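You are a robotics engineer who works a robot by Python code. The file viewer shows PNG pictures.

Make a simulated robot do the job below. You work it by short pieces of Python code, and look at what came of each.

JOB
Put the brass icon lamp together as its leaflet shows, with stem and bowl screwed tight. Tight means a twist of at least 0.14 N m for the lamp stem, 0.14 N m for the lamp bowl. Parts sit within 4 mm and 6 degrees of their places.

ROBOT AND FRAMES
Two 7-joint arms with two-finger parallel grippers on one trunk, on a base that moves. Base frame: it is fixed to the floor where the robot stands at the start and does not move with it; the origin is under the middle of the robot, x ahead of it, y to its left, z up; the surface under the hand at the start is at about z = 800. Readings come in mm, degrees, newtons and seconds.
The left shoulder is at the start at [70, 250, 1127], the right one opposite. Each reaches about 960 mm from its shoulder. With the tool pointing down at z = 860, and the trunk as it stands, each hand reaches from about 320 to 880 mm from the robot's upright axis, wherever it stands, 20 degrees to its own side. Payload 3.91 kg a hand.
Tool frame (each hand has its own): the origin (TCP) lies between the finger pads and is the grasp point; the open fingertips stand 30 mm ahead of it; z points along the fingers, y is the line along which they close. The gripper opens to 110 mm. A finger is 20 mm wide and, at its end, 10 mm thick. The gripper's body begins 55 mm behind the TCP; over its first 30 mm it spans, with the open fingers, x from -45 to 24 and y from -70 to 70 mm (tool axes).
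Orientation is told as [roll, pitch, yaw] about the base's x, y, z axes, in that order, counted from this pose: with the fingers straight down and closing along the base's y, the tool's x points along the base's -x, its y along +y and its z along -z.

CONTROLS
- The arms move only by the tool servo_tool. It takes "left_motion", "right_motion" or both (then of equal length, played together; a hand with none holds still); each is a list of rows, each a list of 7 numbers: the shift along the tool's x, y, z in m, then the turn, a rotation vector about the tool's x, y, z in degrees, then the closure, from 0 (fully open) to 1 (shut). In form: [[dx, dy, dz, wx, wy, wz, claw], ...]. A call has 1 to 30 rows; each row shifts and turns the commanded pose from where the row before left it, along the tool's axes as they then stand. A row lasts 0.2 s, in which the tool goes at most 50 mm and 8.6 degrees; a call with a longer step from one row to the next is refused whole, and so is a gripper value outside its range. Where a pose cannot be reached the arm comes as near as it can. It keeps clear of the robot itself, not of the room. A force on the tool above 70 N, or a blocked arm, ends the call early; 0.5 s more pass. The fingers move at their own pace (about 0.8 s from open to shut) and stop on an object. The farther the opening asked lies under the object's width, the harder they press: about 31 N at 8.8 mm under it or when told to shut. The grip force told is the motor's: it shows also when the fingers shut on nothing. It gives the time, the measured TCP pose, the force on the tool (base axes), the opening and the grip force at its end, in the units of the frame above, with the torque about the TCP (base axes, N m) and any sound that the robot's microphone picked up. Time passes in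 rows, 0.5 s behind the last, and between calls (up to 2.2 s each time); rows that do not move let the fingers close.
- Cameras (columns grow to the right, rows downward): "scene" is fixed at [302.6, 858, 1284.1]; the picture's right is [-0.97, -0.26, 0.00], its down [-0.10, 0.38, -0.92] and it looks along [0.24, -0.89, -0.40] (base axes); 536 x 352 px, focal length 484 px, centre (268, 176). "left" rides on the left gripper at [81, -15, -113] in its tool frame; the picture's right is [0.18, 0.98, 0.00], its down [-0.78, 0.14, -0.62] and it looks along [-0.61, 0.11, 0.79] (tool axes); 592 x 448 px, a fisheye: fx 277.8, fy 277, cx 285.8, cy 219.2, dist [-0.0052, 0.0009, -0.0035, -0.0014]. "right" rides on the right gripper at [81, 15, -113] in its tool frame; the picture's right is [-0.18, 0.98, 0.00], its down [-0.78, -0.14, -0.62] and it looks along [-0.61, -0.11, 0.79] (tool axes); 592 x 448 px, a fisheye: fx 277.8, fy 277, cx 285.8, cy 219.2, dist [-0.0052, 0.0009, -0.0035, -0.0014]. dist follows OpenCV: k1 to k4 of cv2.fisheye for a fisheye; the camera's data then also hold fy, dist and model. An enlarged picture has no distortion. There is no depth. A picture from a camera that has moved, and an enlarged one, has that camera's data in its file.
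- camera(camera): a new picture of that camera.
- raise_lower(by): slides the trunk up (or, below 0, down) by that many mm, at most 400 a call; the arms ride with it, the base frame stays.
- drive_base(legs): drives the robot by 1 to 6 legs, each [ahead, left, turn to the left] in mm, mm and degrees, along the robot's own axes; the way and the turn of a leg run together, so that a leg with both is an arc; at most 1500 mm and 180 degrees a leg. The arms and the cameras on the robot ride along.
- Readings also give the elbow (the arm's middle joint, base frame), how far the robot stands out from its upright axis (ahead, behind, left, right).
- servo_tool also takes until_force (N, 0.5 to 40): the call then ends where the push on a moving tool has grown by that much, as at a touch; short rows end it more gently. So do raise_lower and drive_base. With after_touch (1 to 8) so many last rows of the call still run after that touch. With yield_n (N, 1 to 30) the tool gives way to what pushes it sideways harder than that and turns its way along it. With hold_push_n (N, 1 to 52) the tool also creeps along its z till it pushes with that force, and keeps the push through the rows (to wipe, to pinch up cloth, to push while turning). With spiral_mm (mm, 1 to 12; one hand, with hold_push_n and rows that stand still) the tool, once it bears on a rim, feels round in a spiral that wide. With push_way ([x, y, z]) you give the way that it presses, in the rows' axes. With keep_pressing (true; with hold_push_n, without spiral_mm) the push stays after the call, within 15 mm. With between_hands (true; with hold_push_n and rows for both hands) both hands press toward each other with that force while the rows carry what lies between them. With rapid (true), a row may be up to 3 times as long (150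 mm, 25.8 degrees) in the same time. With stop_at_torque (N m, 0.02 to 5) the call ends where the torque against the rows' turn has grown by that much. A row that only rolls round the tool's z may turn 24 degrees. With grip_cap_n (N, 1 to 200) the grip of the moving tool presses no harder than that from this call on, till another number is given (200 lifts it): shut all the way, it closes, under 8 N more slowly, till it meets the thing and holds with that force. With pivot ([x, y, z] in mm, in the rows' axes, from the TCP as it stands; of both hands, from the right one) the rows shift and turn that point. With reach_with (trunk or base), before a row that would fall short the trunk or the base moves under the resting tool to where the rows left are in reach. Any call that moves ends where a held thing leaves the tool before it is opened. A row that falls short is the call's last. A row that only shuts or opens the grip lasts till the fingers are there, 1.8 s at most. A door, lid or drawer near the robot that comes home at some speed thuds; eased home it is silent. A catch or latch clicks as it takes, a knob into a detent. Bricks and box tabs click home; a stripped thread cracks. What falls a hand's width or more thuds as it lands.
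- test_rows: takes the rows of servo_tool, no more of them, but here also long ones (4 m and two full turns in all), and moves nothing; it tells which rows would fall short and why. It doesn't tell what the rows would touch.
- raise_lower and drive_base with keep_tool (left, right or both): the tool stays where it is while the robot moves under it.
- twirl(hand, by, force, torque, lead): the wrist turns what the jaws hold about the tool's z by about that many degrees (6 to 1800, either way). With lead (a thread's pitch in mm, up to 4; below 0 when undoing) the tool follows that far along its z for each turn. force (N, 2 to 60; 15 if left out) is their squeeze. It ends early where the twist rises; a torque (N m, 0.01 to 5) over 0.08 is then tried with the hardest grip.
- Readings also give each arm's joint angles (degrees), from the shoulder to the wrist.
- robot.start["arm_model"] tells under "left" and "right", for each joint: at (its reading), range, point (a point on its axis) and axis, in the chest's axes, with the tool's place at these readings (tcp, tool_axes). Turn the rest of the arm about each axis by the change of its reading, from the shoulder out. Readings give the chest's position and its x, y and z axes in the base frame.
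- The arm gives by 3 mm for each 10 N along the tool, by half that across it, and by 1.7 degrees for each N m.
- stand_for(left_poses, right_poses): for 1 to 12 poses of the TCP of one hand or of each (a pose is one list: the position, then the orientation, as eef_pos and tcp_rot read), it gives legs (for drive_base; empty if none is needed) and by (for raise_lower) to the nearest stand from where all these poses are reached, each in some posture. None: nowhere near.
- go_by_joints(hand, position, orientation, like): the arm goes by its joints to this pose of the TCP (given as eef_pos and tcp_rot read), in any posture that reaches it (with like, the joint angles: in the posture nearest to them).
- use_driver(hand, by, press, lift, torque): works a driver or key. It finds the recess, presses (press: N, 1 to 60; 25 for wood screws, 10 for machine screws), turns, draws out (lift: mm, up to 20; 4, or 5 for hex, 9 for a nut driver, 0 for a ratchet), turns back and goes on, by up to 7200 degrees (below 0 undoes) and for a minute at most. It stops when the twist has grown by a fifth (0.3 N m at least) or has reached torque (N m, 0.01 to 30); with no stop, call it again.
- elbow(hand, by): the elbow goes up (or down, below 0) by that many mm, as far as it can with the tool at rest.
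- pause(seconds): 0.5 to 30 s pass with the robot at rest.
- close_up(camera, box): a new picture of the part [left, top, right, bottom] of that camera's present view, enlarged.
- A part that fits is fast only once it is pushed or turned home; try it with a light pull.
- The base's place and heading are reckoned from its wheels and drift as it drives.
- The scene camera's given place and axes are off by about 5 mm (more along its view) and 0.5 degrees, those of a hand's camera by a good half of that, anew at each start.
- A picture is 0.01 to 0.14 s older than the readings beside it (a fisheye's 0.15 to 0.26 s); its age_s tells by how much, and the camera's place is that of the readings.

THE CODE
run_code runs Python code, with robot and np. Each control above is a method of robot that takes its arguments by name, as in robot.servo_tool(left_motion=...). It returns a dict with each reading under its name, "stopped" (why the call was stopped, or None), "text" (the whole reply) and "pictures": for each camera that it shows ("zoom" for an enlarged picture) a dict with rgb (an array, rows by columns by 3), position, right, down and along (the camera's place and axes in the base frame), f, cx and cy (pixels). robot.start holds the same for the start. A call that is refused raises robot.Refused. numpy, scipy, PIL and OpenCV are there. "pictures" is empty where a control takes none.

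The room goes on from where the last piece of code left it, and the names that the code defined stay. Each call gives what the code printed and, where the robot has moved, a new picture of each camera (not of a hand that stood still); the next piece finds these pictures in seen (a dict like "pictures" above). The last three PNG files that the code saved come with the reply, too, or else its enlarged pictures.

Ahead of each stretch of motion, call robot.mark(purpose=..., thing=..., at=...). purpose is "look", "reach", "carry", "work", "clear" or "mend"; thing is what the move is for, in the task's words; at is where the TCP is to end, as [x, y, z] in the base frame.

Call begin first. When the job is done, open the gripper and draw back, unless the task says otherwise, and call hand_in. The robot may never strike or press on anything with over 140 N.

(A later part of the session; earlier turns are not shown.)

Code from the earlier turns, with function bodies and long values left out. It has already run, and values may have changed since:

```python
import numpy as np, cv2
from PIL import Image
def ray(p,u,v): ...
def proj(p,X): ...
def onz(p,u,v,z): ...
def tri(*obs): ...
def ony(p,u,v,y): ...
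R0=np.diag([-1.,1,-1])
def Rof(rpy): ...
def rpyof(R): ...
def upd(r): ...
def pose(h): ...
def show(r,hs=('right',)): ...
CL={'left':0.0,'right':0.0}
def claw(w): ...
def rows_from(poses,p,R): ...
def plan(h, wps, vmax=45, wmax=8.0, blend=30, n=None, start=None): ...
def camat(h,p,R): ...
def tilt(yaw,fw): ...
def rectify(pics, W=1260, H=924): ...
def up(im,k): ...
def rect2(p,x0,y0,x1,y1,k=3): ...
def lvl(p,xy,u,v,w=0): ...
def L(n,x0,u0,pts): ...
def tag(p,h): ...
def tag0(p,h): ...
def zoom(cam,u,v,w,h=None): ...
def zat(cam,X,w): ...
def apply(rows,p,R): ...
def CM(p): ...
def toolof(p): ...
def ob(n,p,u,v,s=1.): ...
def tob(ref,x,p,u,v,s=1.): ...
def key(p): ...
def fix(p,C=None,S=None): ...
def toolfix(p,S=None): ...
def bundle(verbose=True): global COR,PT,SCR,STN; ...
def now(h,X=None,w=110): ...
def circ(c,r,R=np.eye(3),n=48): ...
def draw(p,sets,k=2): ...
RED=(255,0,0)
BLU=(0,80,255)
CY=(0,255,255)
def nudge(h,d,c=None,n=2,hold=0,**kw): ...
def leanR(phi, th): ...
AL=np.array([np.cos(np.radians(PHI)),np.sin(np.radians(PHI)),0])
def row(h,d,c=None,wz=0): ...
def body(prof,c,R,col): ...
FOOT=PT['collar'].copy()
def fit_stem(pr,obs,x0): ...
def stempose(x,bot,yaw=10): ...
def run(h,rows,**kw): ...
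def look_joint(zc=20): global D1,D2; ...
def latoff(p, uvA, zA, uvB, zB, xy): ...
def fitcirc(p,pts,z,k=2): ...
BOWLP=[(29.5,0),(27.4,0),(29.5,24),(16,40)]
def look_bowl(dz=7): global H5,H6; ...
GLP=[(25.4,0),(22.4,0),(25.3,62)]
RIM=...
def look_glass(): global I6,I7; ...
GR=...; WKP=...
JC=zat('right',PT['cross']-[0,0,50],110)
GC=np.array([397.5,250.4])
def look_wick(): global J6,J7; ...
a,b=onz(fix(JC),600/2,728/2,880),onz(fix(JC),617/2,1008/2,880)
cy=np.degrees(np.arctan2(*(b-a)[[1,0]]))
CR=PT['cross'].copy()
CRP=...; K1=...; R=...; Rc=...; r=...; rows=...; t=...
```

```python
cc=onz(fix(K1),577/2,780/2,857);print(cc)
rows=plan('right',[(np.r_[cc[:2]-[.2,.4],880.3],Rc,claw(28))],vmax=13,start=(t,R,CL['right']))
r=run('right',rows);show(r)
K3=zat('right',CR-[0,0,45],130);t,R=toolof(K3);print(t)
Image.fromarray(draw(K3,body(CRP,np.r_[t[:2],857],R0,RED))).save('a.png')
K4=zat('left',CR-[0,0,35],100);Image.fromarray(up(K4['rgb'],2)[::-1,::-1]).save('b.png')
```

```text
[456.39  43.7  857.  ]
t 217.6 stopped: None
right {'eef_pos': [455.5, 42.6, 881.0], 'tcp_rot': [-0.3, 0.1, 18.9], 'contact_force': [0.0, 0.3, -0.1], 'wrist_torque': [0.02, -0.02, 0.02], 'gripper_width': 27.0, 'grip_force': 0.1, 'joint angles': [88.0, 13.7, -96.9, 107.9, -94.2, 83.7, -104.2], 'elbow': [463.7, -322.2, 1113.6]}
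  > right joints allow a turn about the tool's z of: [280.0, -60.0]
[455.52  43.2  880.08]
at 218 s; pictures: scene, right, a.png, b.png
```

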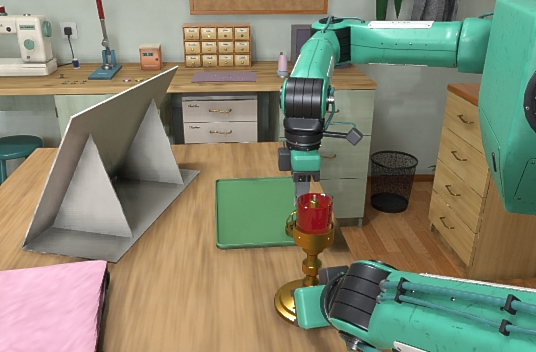

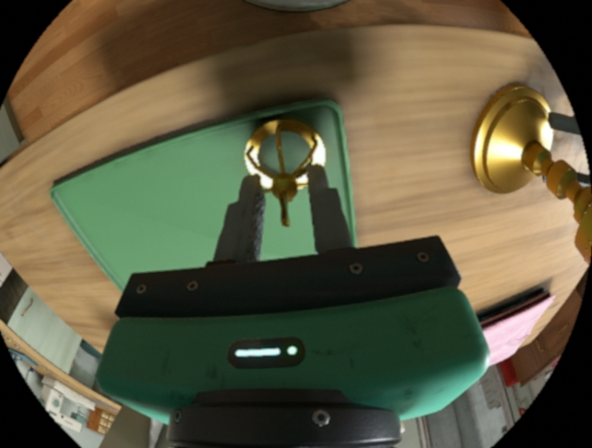

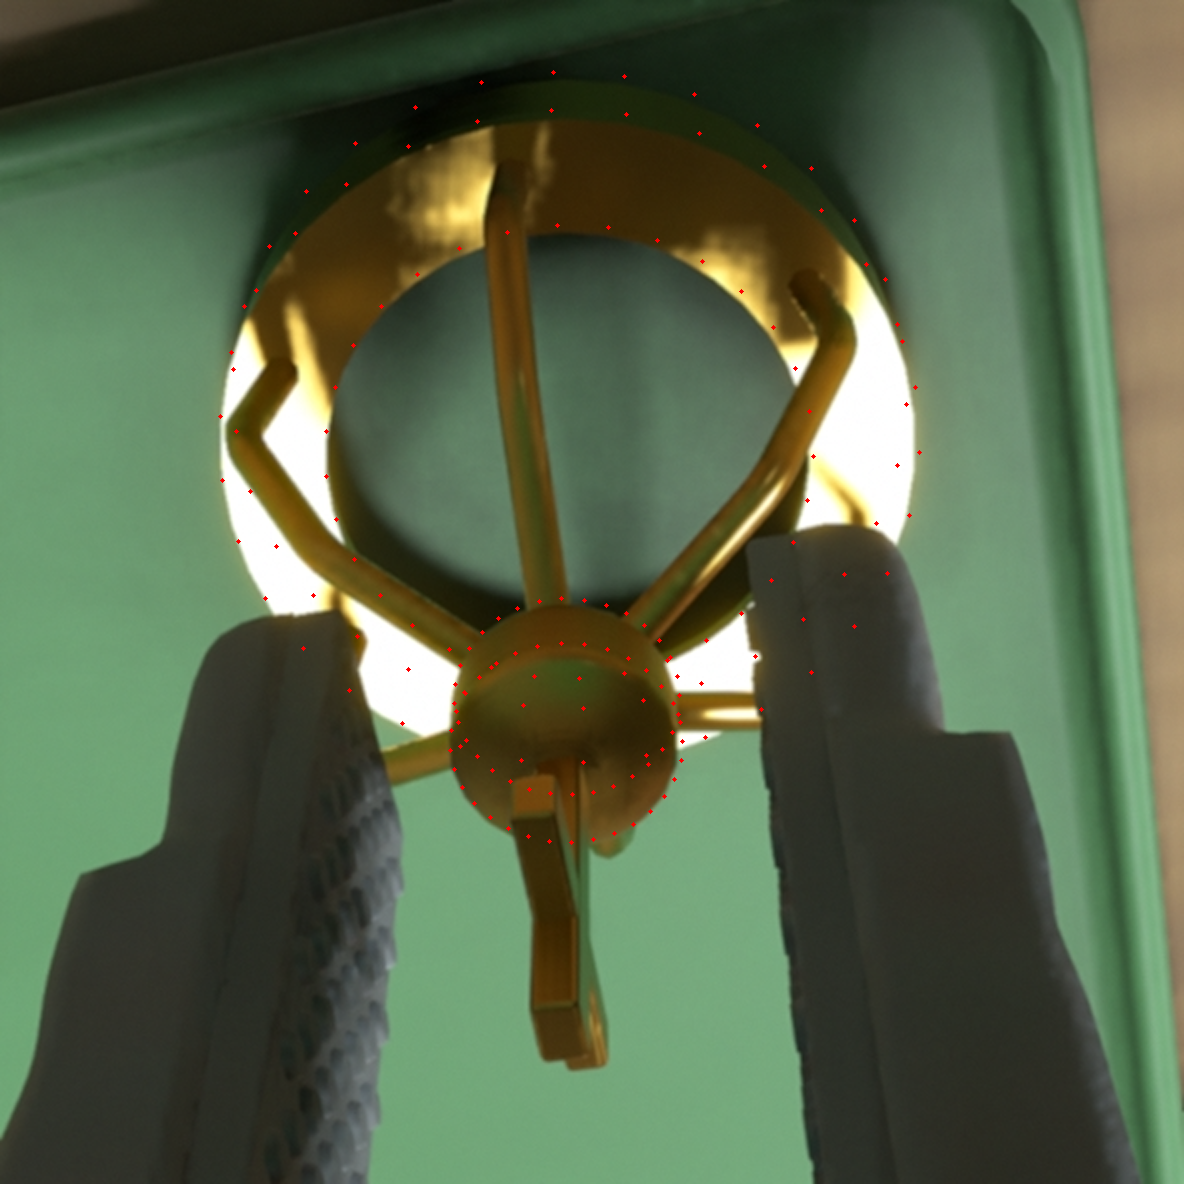

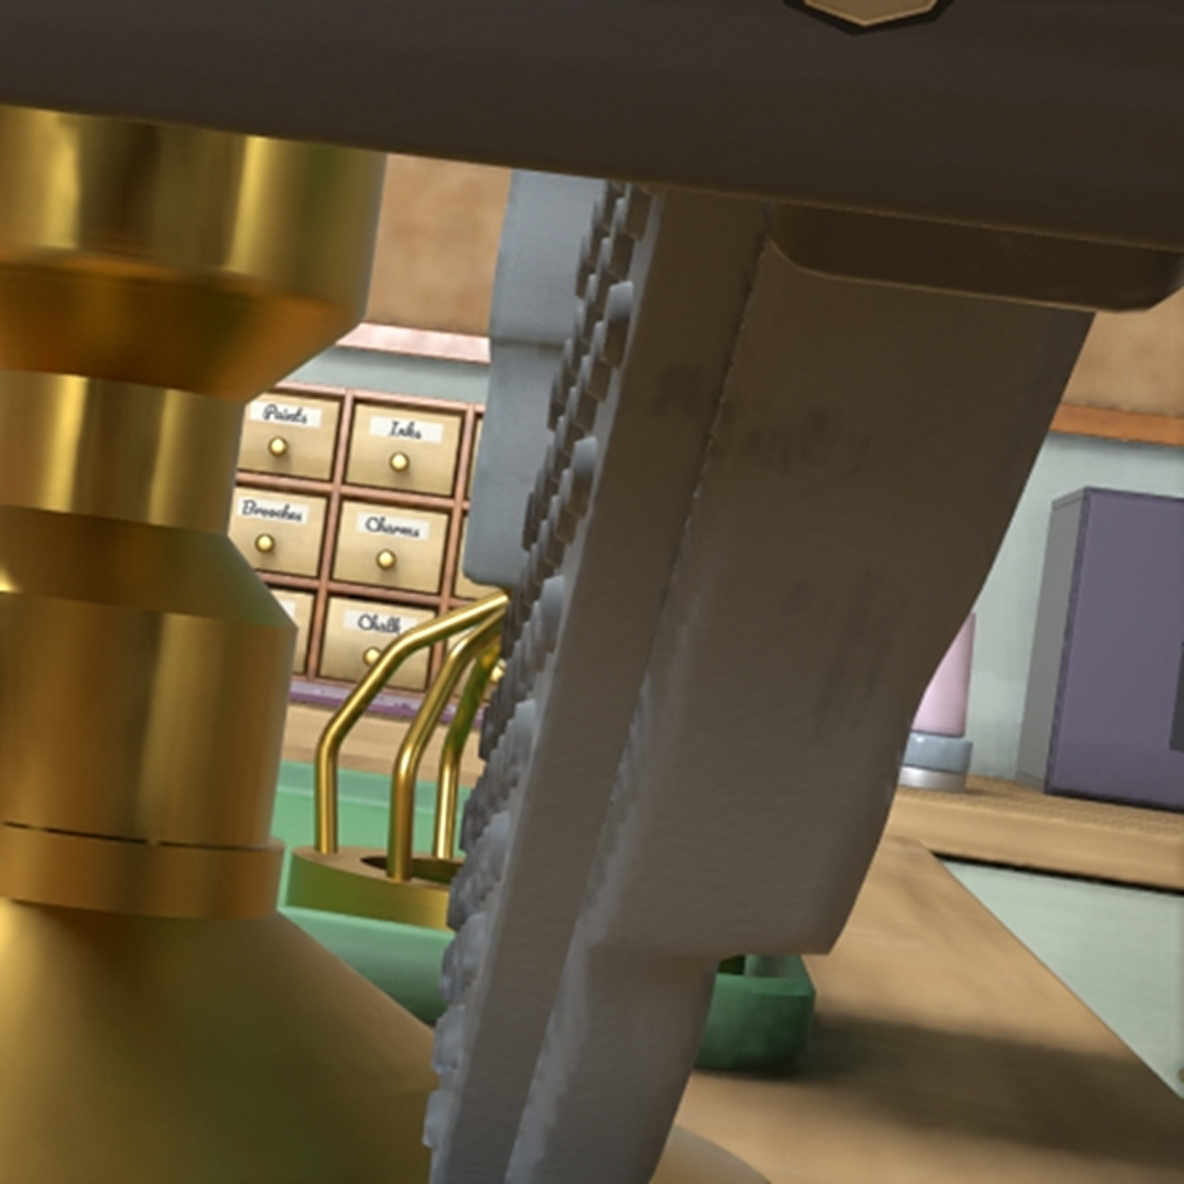

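```python
r=run('right',[row('right',[0,0,0],1.)]*3,grip_cap_n=15);show(r)
K5=now('right',w=130);w0=r['right_gripper_width']
robot.mark(purpose='carry',thing='crown',at=[398,250,1049])
t,R=toolof(K5);t=(t+pose('right')[0])/2;print(t);CZ=t[2]-803
GC=np.array([397.7,250.5])
rows=plan('right',[(t+[0,0,150],None,None),(np.r_[(t[:2]+GC)/2,1095],None,None),(np.r_[GC,1103],Rc,None),(np.r_[GC,988+CZ],None,None)],vmax=34,blend=28,start=(t,R,1.))
tx=robot.test_rows(right_motion=rows)['text'];print(len(rows),tx)
if 13<w0<17 and r['right_grip_force']>10 and tx.startswith('every'):
    r=run('right',rows);show(r,('right','left'))
def look_crown():
    global K6,K7
    K6=zat('right',GR+[0,0,20],130);t,R=toolof(K6);print(t,rpyof(R),t[2]-CZ);K7=zat('scene',GR+[0,0,5],100)
    Image.fromarray(draw(K6,body(CRP,t+R@[0,0,CZ-54],R,BLU)+body(GLP[:2],np.r_[GC,979.5],R0,(0,255,0))+body(BOWLP[:1],RIM,R0,(0,255,0)))).save('a.png')
    Image.fromarray(draw(K7,body(CRP,np.r_[GC,t[2]-CZ+54],R0,CY)+body(GLP[:2],np.r_[GC,979.5],R0,(0,255,0)),3)).save('b.png')
look_crown()
```

```text
t 219.0 stopped: None
right {'eef_pos': [455.6, 42.7, 881.7], 'tcp_rot': [-0.1, -0.2, 18.7], 'contact_force': [0.6, 0.8, 0.0], 'wrist_torque': [-0.01, -0.04, 0.01], 'gripper_width': 15.2, 'grip_force': 15.1, 'joint angles': [88.0, 13.9, -96.8, 108.0, -94.4, 83.5, -104.2], 'elbow': [463.1, -324.1, 1115.8]}
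  > right joints allow a turn about the tool's z of: [280.0, -60.0]
[455.73  43.29 881.28]
15 every row is in reach
t 222.4 stopped: None
right {'eef_pos': [397.8, 251.4, 1066.7], 'tcp_rot': [-0.1, -0.2, 18.7], 'contact_force': [0.0, 1.2, -0.7], 'wrist_torque': [-0.01, 0.01, -0.05], 'gripper_width': 15.2, 'grip_force': 14.1, 'joint angles': [104.5, -16.2, -83.8, 81.9, -76.7, 93.7, -99.4], 'elbow': [438.4, -118.1, 1228.6]}
left {'eef_pos': [373.8, 295.1, 843.4], 'tcp_rot': [0.2, -52.6, -63.1], 'contact_force': [-0.7, 0.9, 15.7], 'wrist_torque': [-0.26, 0.04, -0.06], 'gripper_width': 45.2, 'grip_force': 0.6, 'joint angles': [74.1, 94.0, -109.3, 134.0, 110.8, -19.0, -55.5], 'elbow': [60.0, 648.4, 1126.9]}
  > right joints allow a turn about the tool's z of: [240.0, -70.0]
[ 398.93  251.23 1066.26] [-0.   -0.18 18.66] 987.980198656798
at 222 s; pictures: scene, right, a.png, b.png
```

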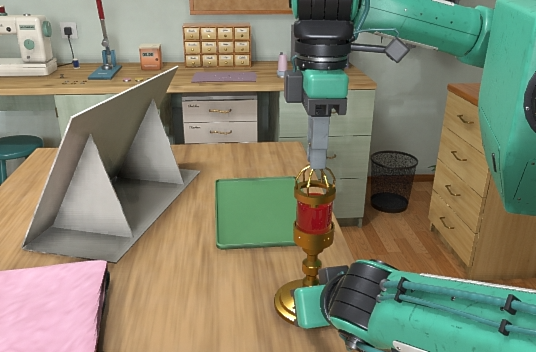

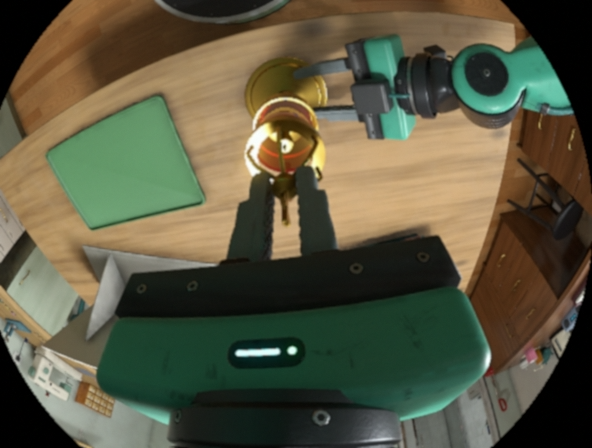

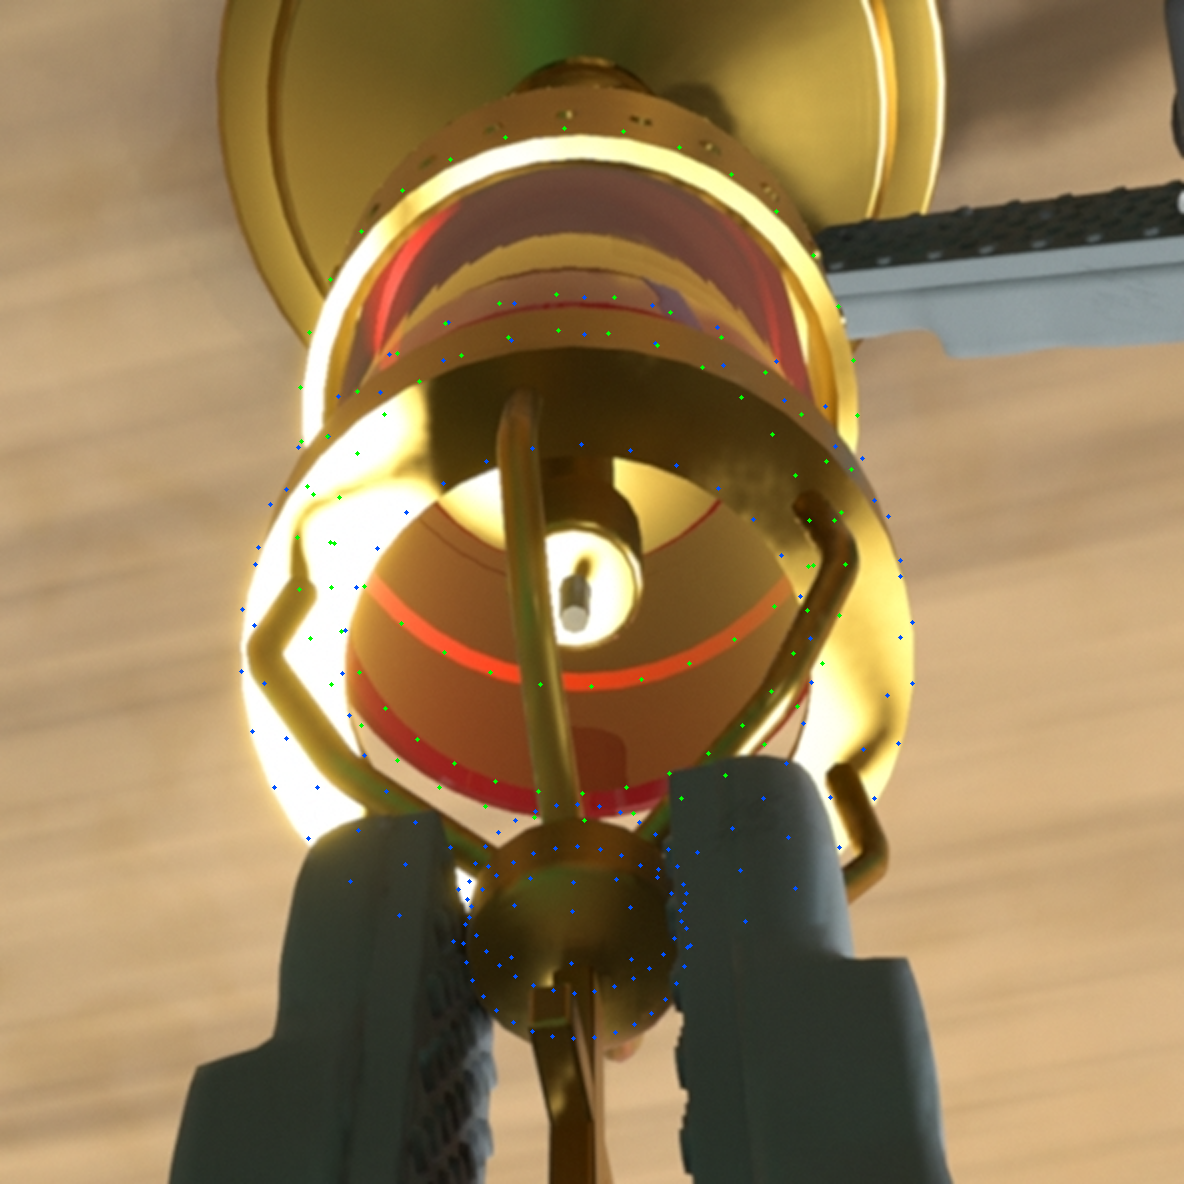

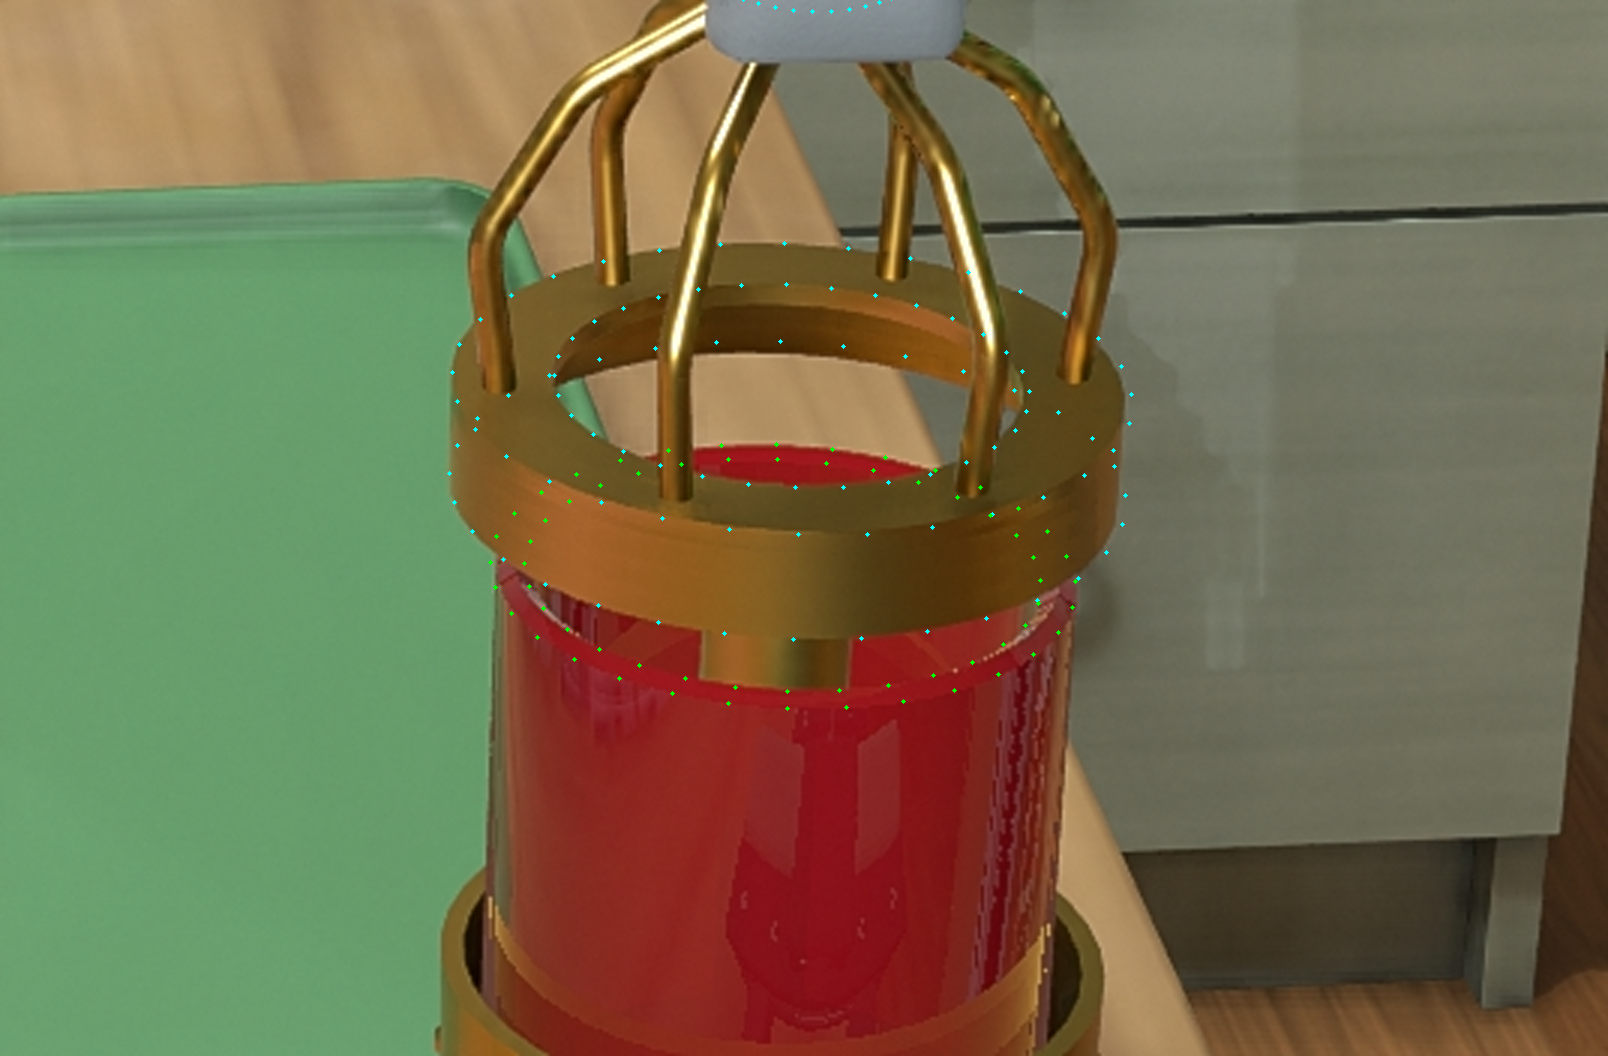

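```python
rows=[row('right',[-.4,-.2,-2])]+[row('right',[0,0,-2])]*5+[row('right',[0,0,-1.2])]*9
r=run('right',rows,until_force=3);show(r)
look_crown()
```

```text
t 225.3 stopped: stopped in row 12 (right hand): the force on the tool changed by as much as was asked; the commanded pose now lies on the row's line, as far along as the tool got
right {'eef_pos': [397.0, 250.7, 1049.4], 'tcp_rot': [-0.1, -0.2, 18.7], 'contact_force': [-0.8, 0.6, -1.6], 'wrist_torque': [0.02, -0.02, -0.01], 'gripper_width': 15.2, 'grip_force': 14.7, 'joint angles': [103.3, -16.2, -85.1, 82.9, -77.8, 92.5, -98.8], 'elbow': [440.3, -119.4, 1219.9]}
  > right joints allow a turn about the tool's z of: [250.0, -70.0]
  > stopped in row 12 (right hand): the force on the tool changed by as much as was asked; the commanded pose now lies on the row's line, as far along as the tool got
[ 396.85  251.14 1049.42] [ 0.04 -0.16 18.75] 971.1422283397438
at 225 s; pictures: scene, right, a.png, b.png
```

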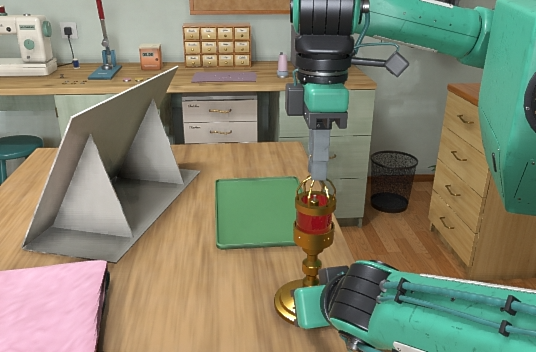

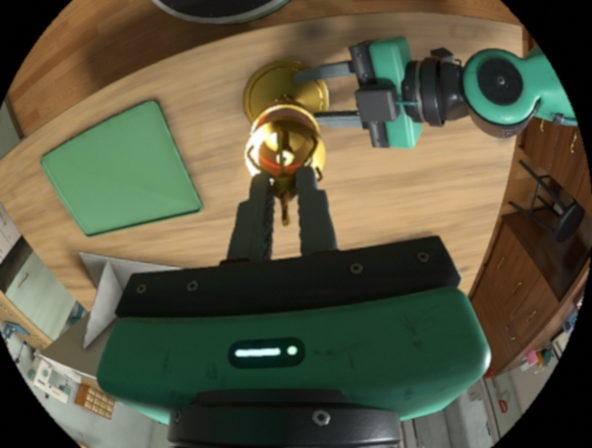

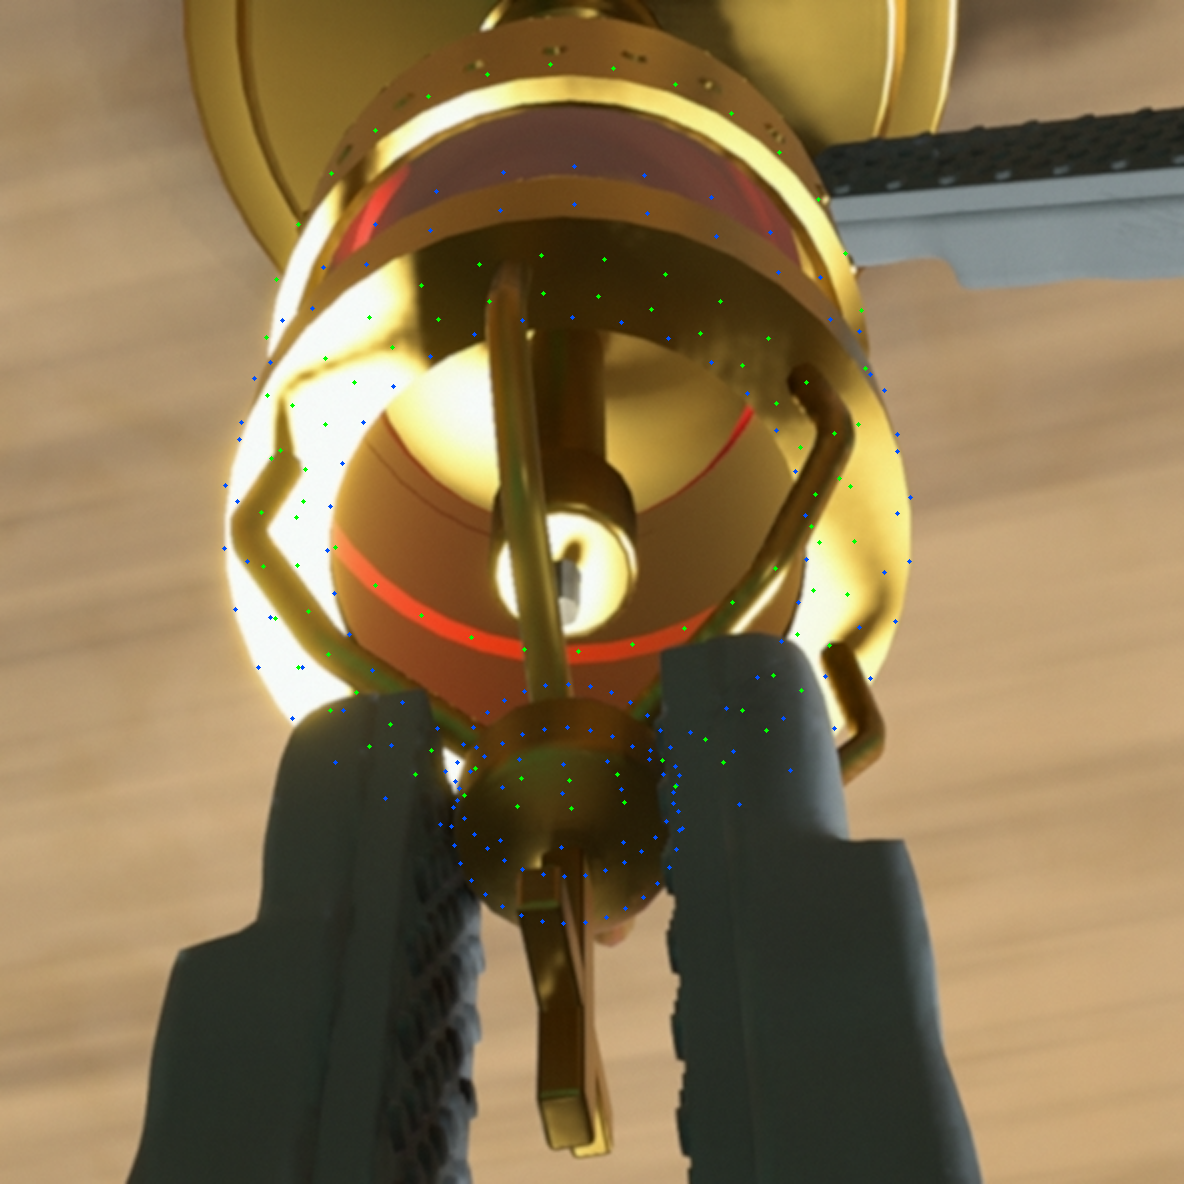

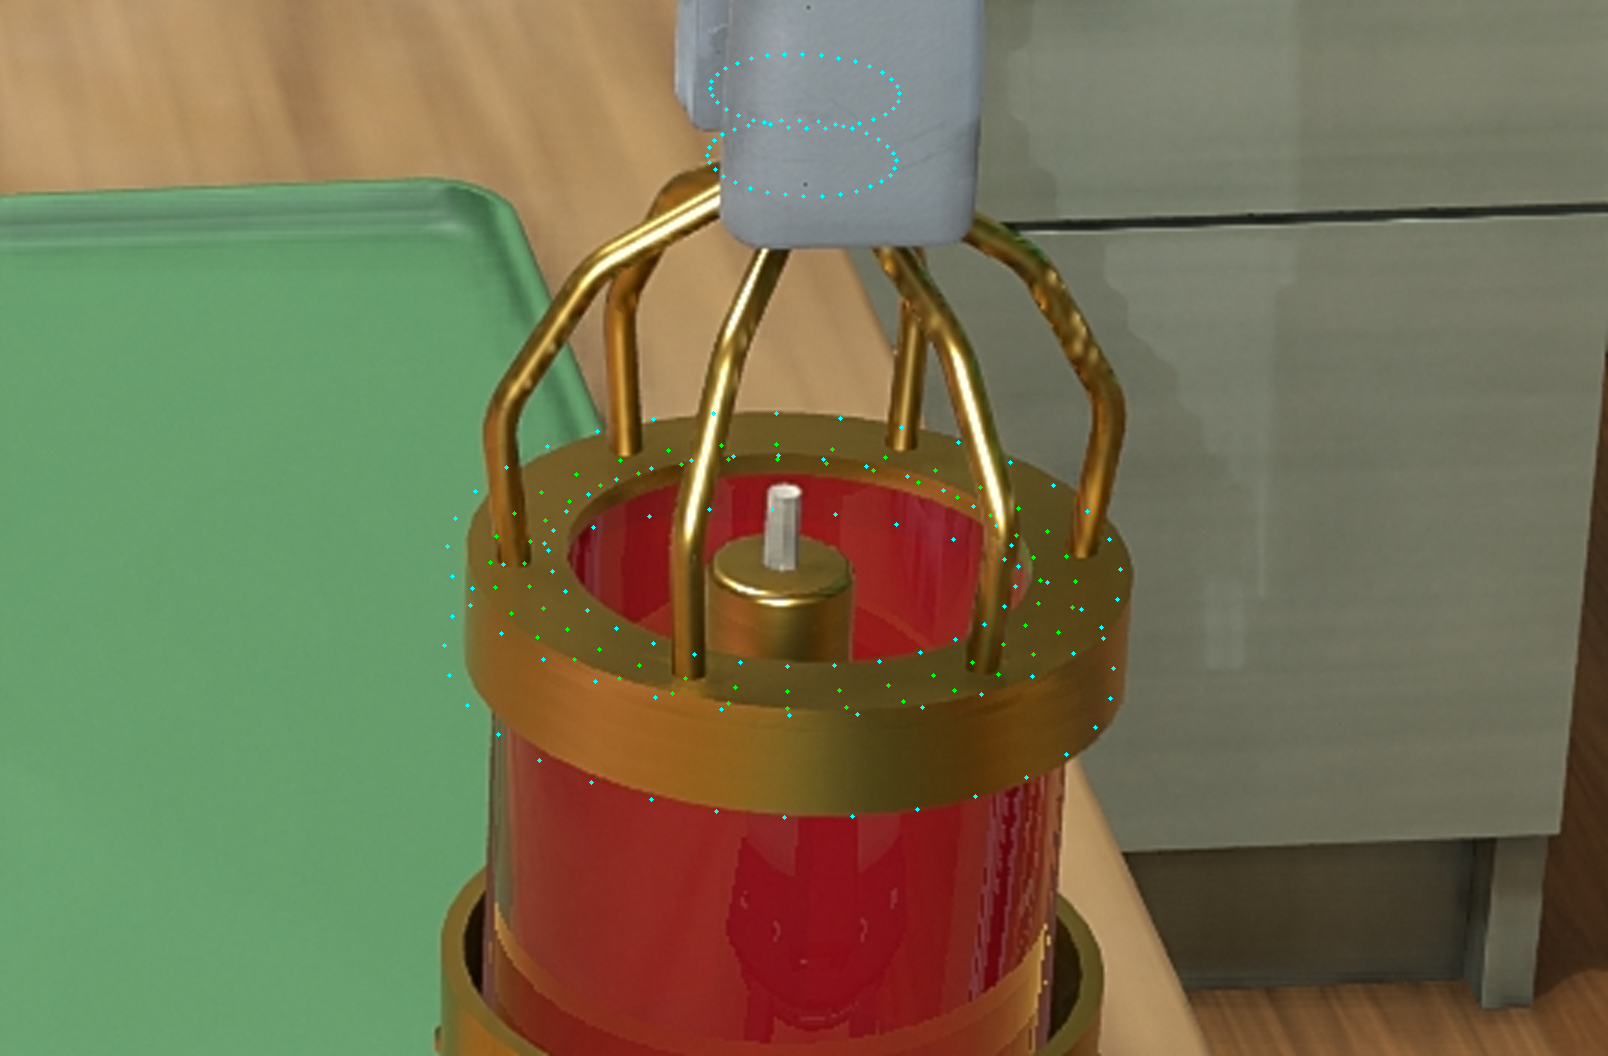

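```python
robot.mark(purpose='clear',thing='crown',at=[470,70,1135])
r=run('right',[row('right',[.6,0,-.2],1.),row('right',[0,0,0],claw(45))]);show(r)
if r['right_gripper_width']>38:
    t,R=pose('right')
    rows=plan('right',[(t+[0,0,78],None,claw(70)),((470,70,1135),None,0.)],vmax=35,blend=18)
    tx=robot.test_rows(right_motion=rows)['text'];print(len(rows),tx)
    if tx.startswith('every'):
        r=run('right',rows);show(r)
        t,R=pose('left');end=t-AL*95+[30,25,95]
        rows=[row('left',[0,0,z]) for z in(2,3,5)]+plan('left',[(t-AL*30+[0,0,35],None,None),(end,None,0.)],vmax=30,blend=20,start=(t+[0,0,6],R,CL['left']))
        tx=robot.test_rows(left_motion=rows)['text'];print(end,len(rows),tx)
        if tx.startswith('every'):
            robot.mark(purpose='clear',thing='lamp foot',at=[round(float(v)) for v in end])
            r=run('left',rows);show(r,('left',))
M1=zat('scene',FOOT+[0,0,95],290)
M2=zat('scene',FOOT+[0,0,150],170)
Image.fromarray(up(M1['rgb'][:,140:400],3)).save('a.png')
Image.fromarray(draw(M2,body(CRP,np.r_[FOOT[:2],971.5+54],R0,CY)+body(BOWLP,RIM,R0,(0,255,0))+body(WKP[:2],np.r_[FOOT[:2],979.5],R0,BLU),3)[:,400:1200]).save('b.png')
M3=zat('left',FOOT+[0,0,85],260);Image.fromarray(up(M3['rgb'],2)[::-1,::-1]).save('c.png')
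```

```text
t 225.9 stopped: None
right {'eef_pos': [396.8, 250.2, 1049.9], 'tcp_rot': [-0.1, -0.1, 18.7], 'contact_force': [-0.4, 0.5, -0.1], 'wrist_torque': [0.0, 0.01, -0.03], 'gripper_width': 45.0, 'grip_force': 0.1, 'joint angles': [103.3, -16.1, -85.1, 82.9, -77.7, 92.6, -98.8], 'elbow': [438.3, -121.7, 1220.9]}
  > right joints allow a turn about the tool's z of: [250.0, -70.0]
11 every row is in reach
t 228.5 stopped: None
right {'eef_pos': [469.1, 69.2, 1134.7], 'tcp_rot': [0.3, -0.1, 18.9], 'contact_force': [-0.5, -0.3, -0.7], 'wrist_torque': [0.02, 0.02, -0.01], 'gripper_width': 108.1, 'grip_force': 0.1, 'joint angles': [106.5, 9.3, -79.4, 96.4, -72.1, 100.6, -108.5], 'elbow': [449.1, -296.3, 1248.2]}
  > right joints allow a turn about the tool's z of: [330.0, -60.0]
[360.57 404.75 938.4 ] 11 every row is in reach
t 231.1 stopped: None
left {'eef_pos': [364.5, 404.0, 936.7], 'tcp_rot': [-0.1, -51.9, -62.7], 'contact_force': [0.4, 0.8, 0.0], 'wrist_torque': [-0.01, -0.02, -0.01], 'gripper_width': 110.0, 'grip_force': 0.1, 'joint angles': [82.5, 111.0, -98.2, 128.9, 131.9, -46.1, -70.0], 'elbow': [-54.3, 631.6, 1144.0]}
  > left joints allow a turn about the tool's z of: [110.0, -270.0]
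at 231 s; pictures: scene, right, left, a.png, b.png, c.png
```

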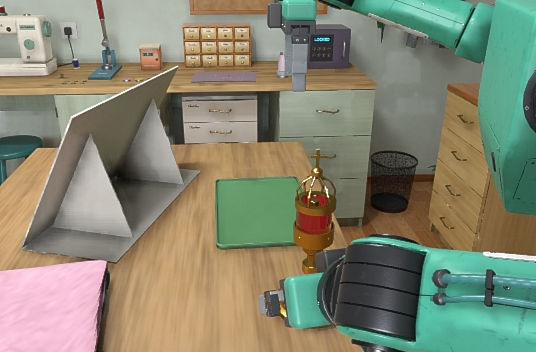

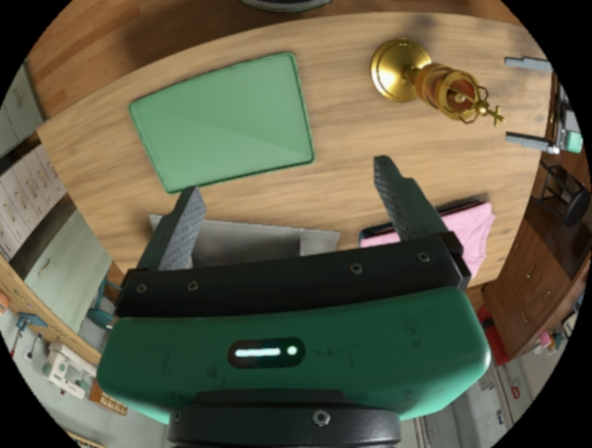

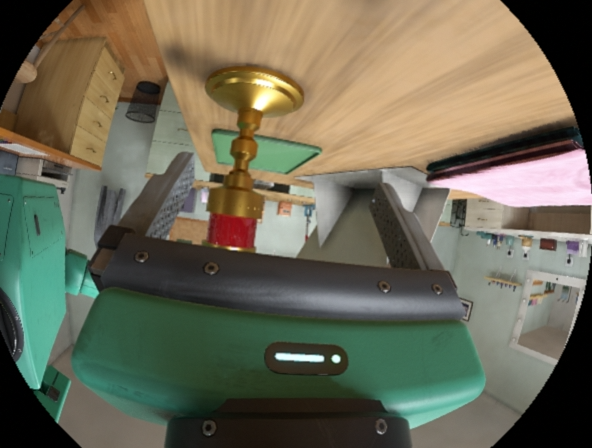

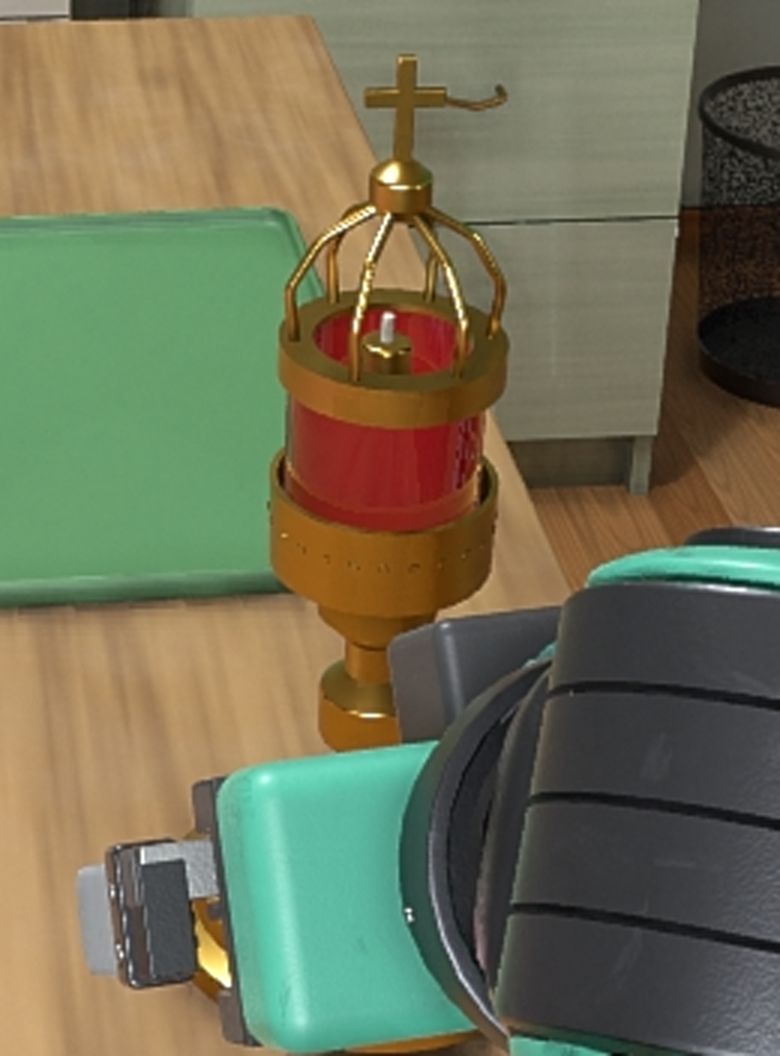

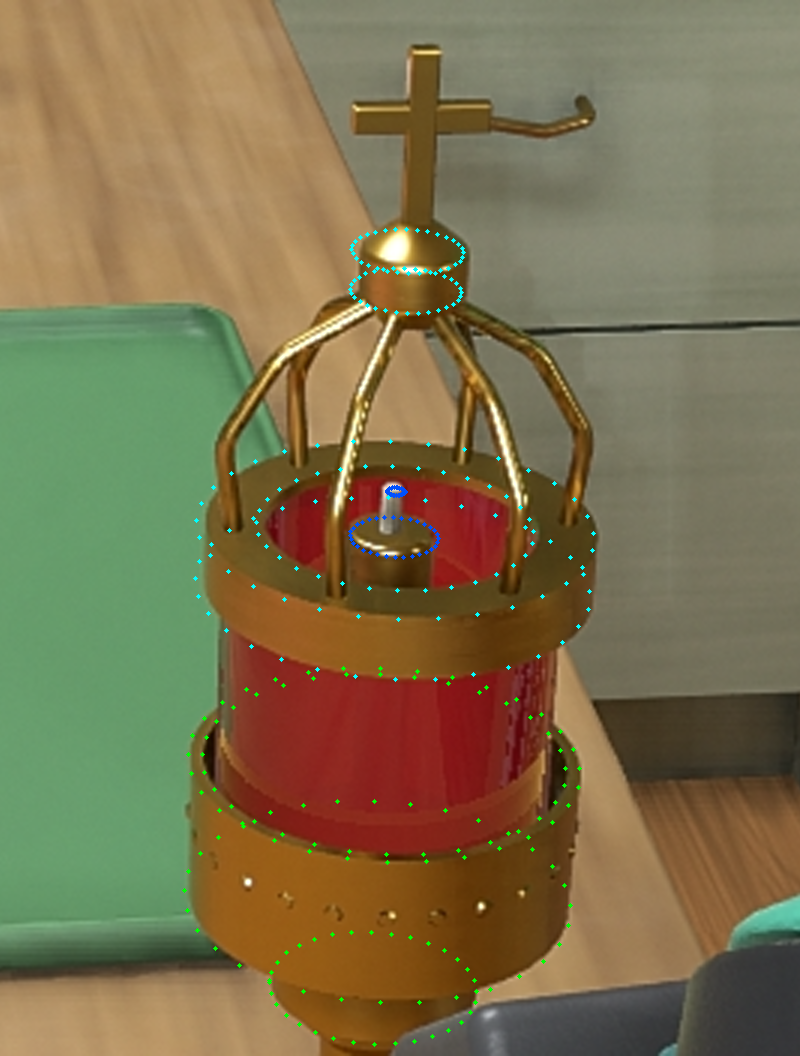

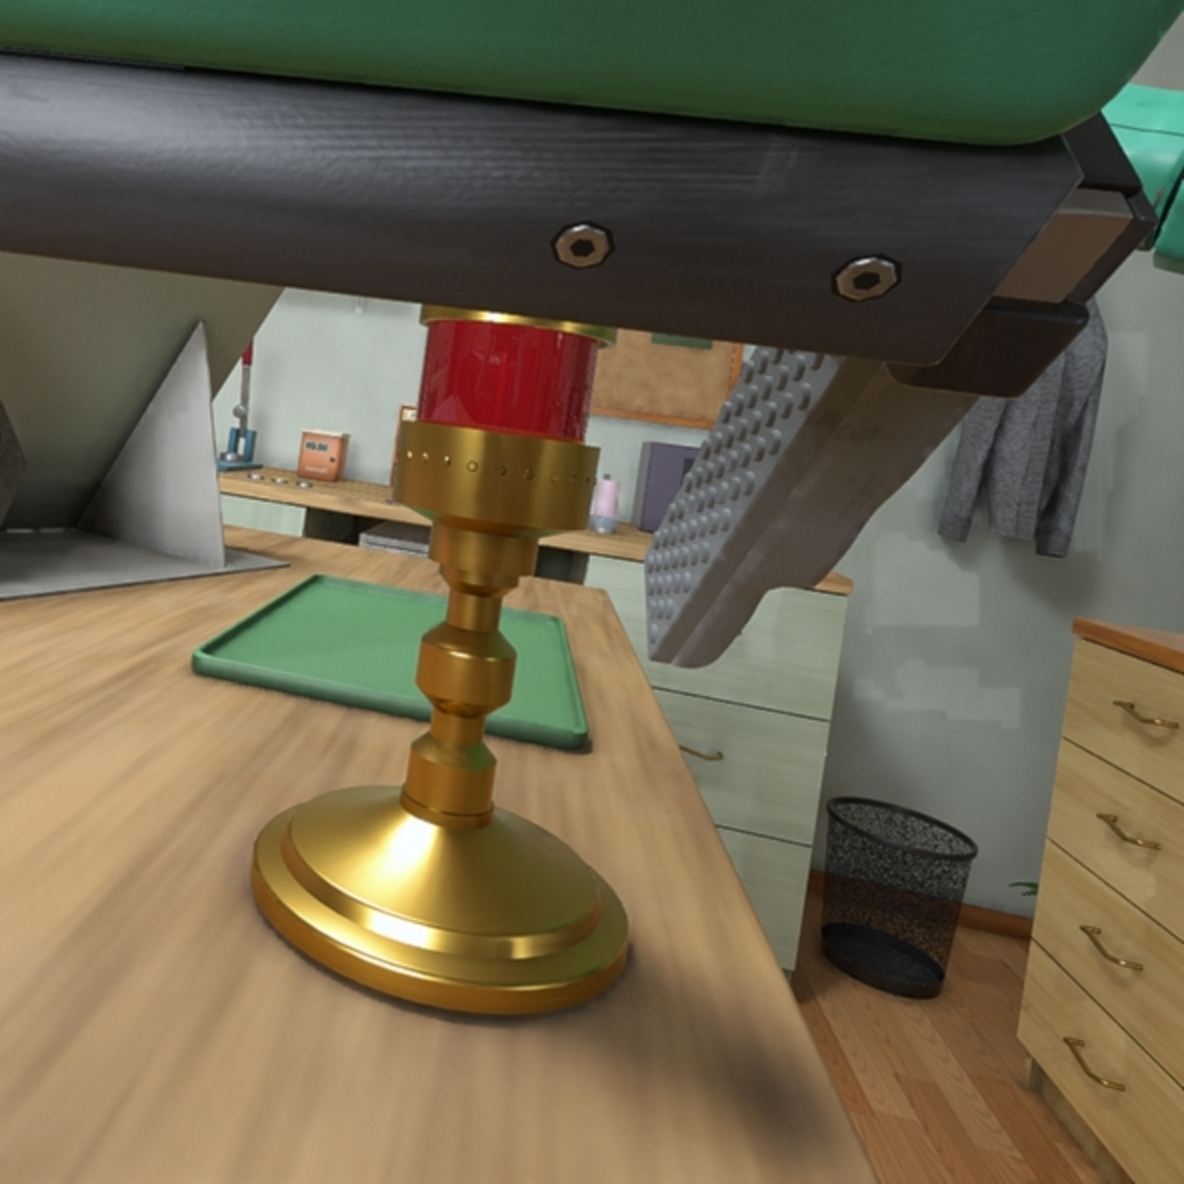

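Request:
hand_in()

```text
Handed in.
```

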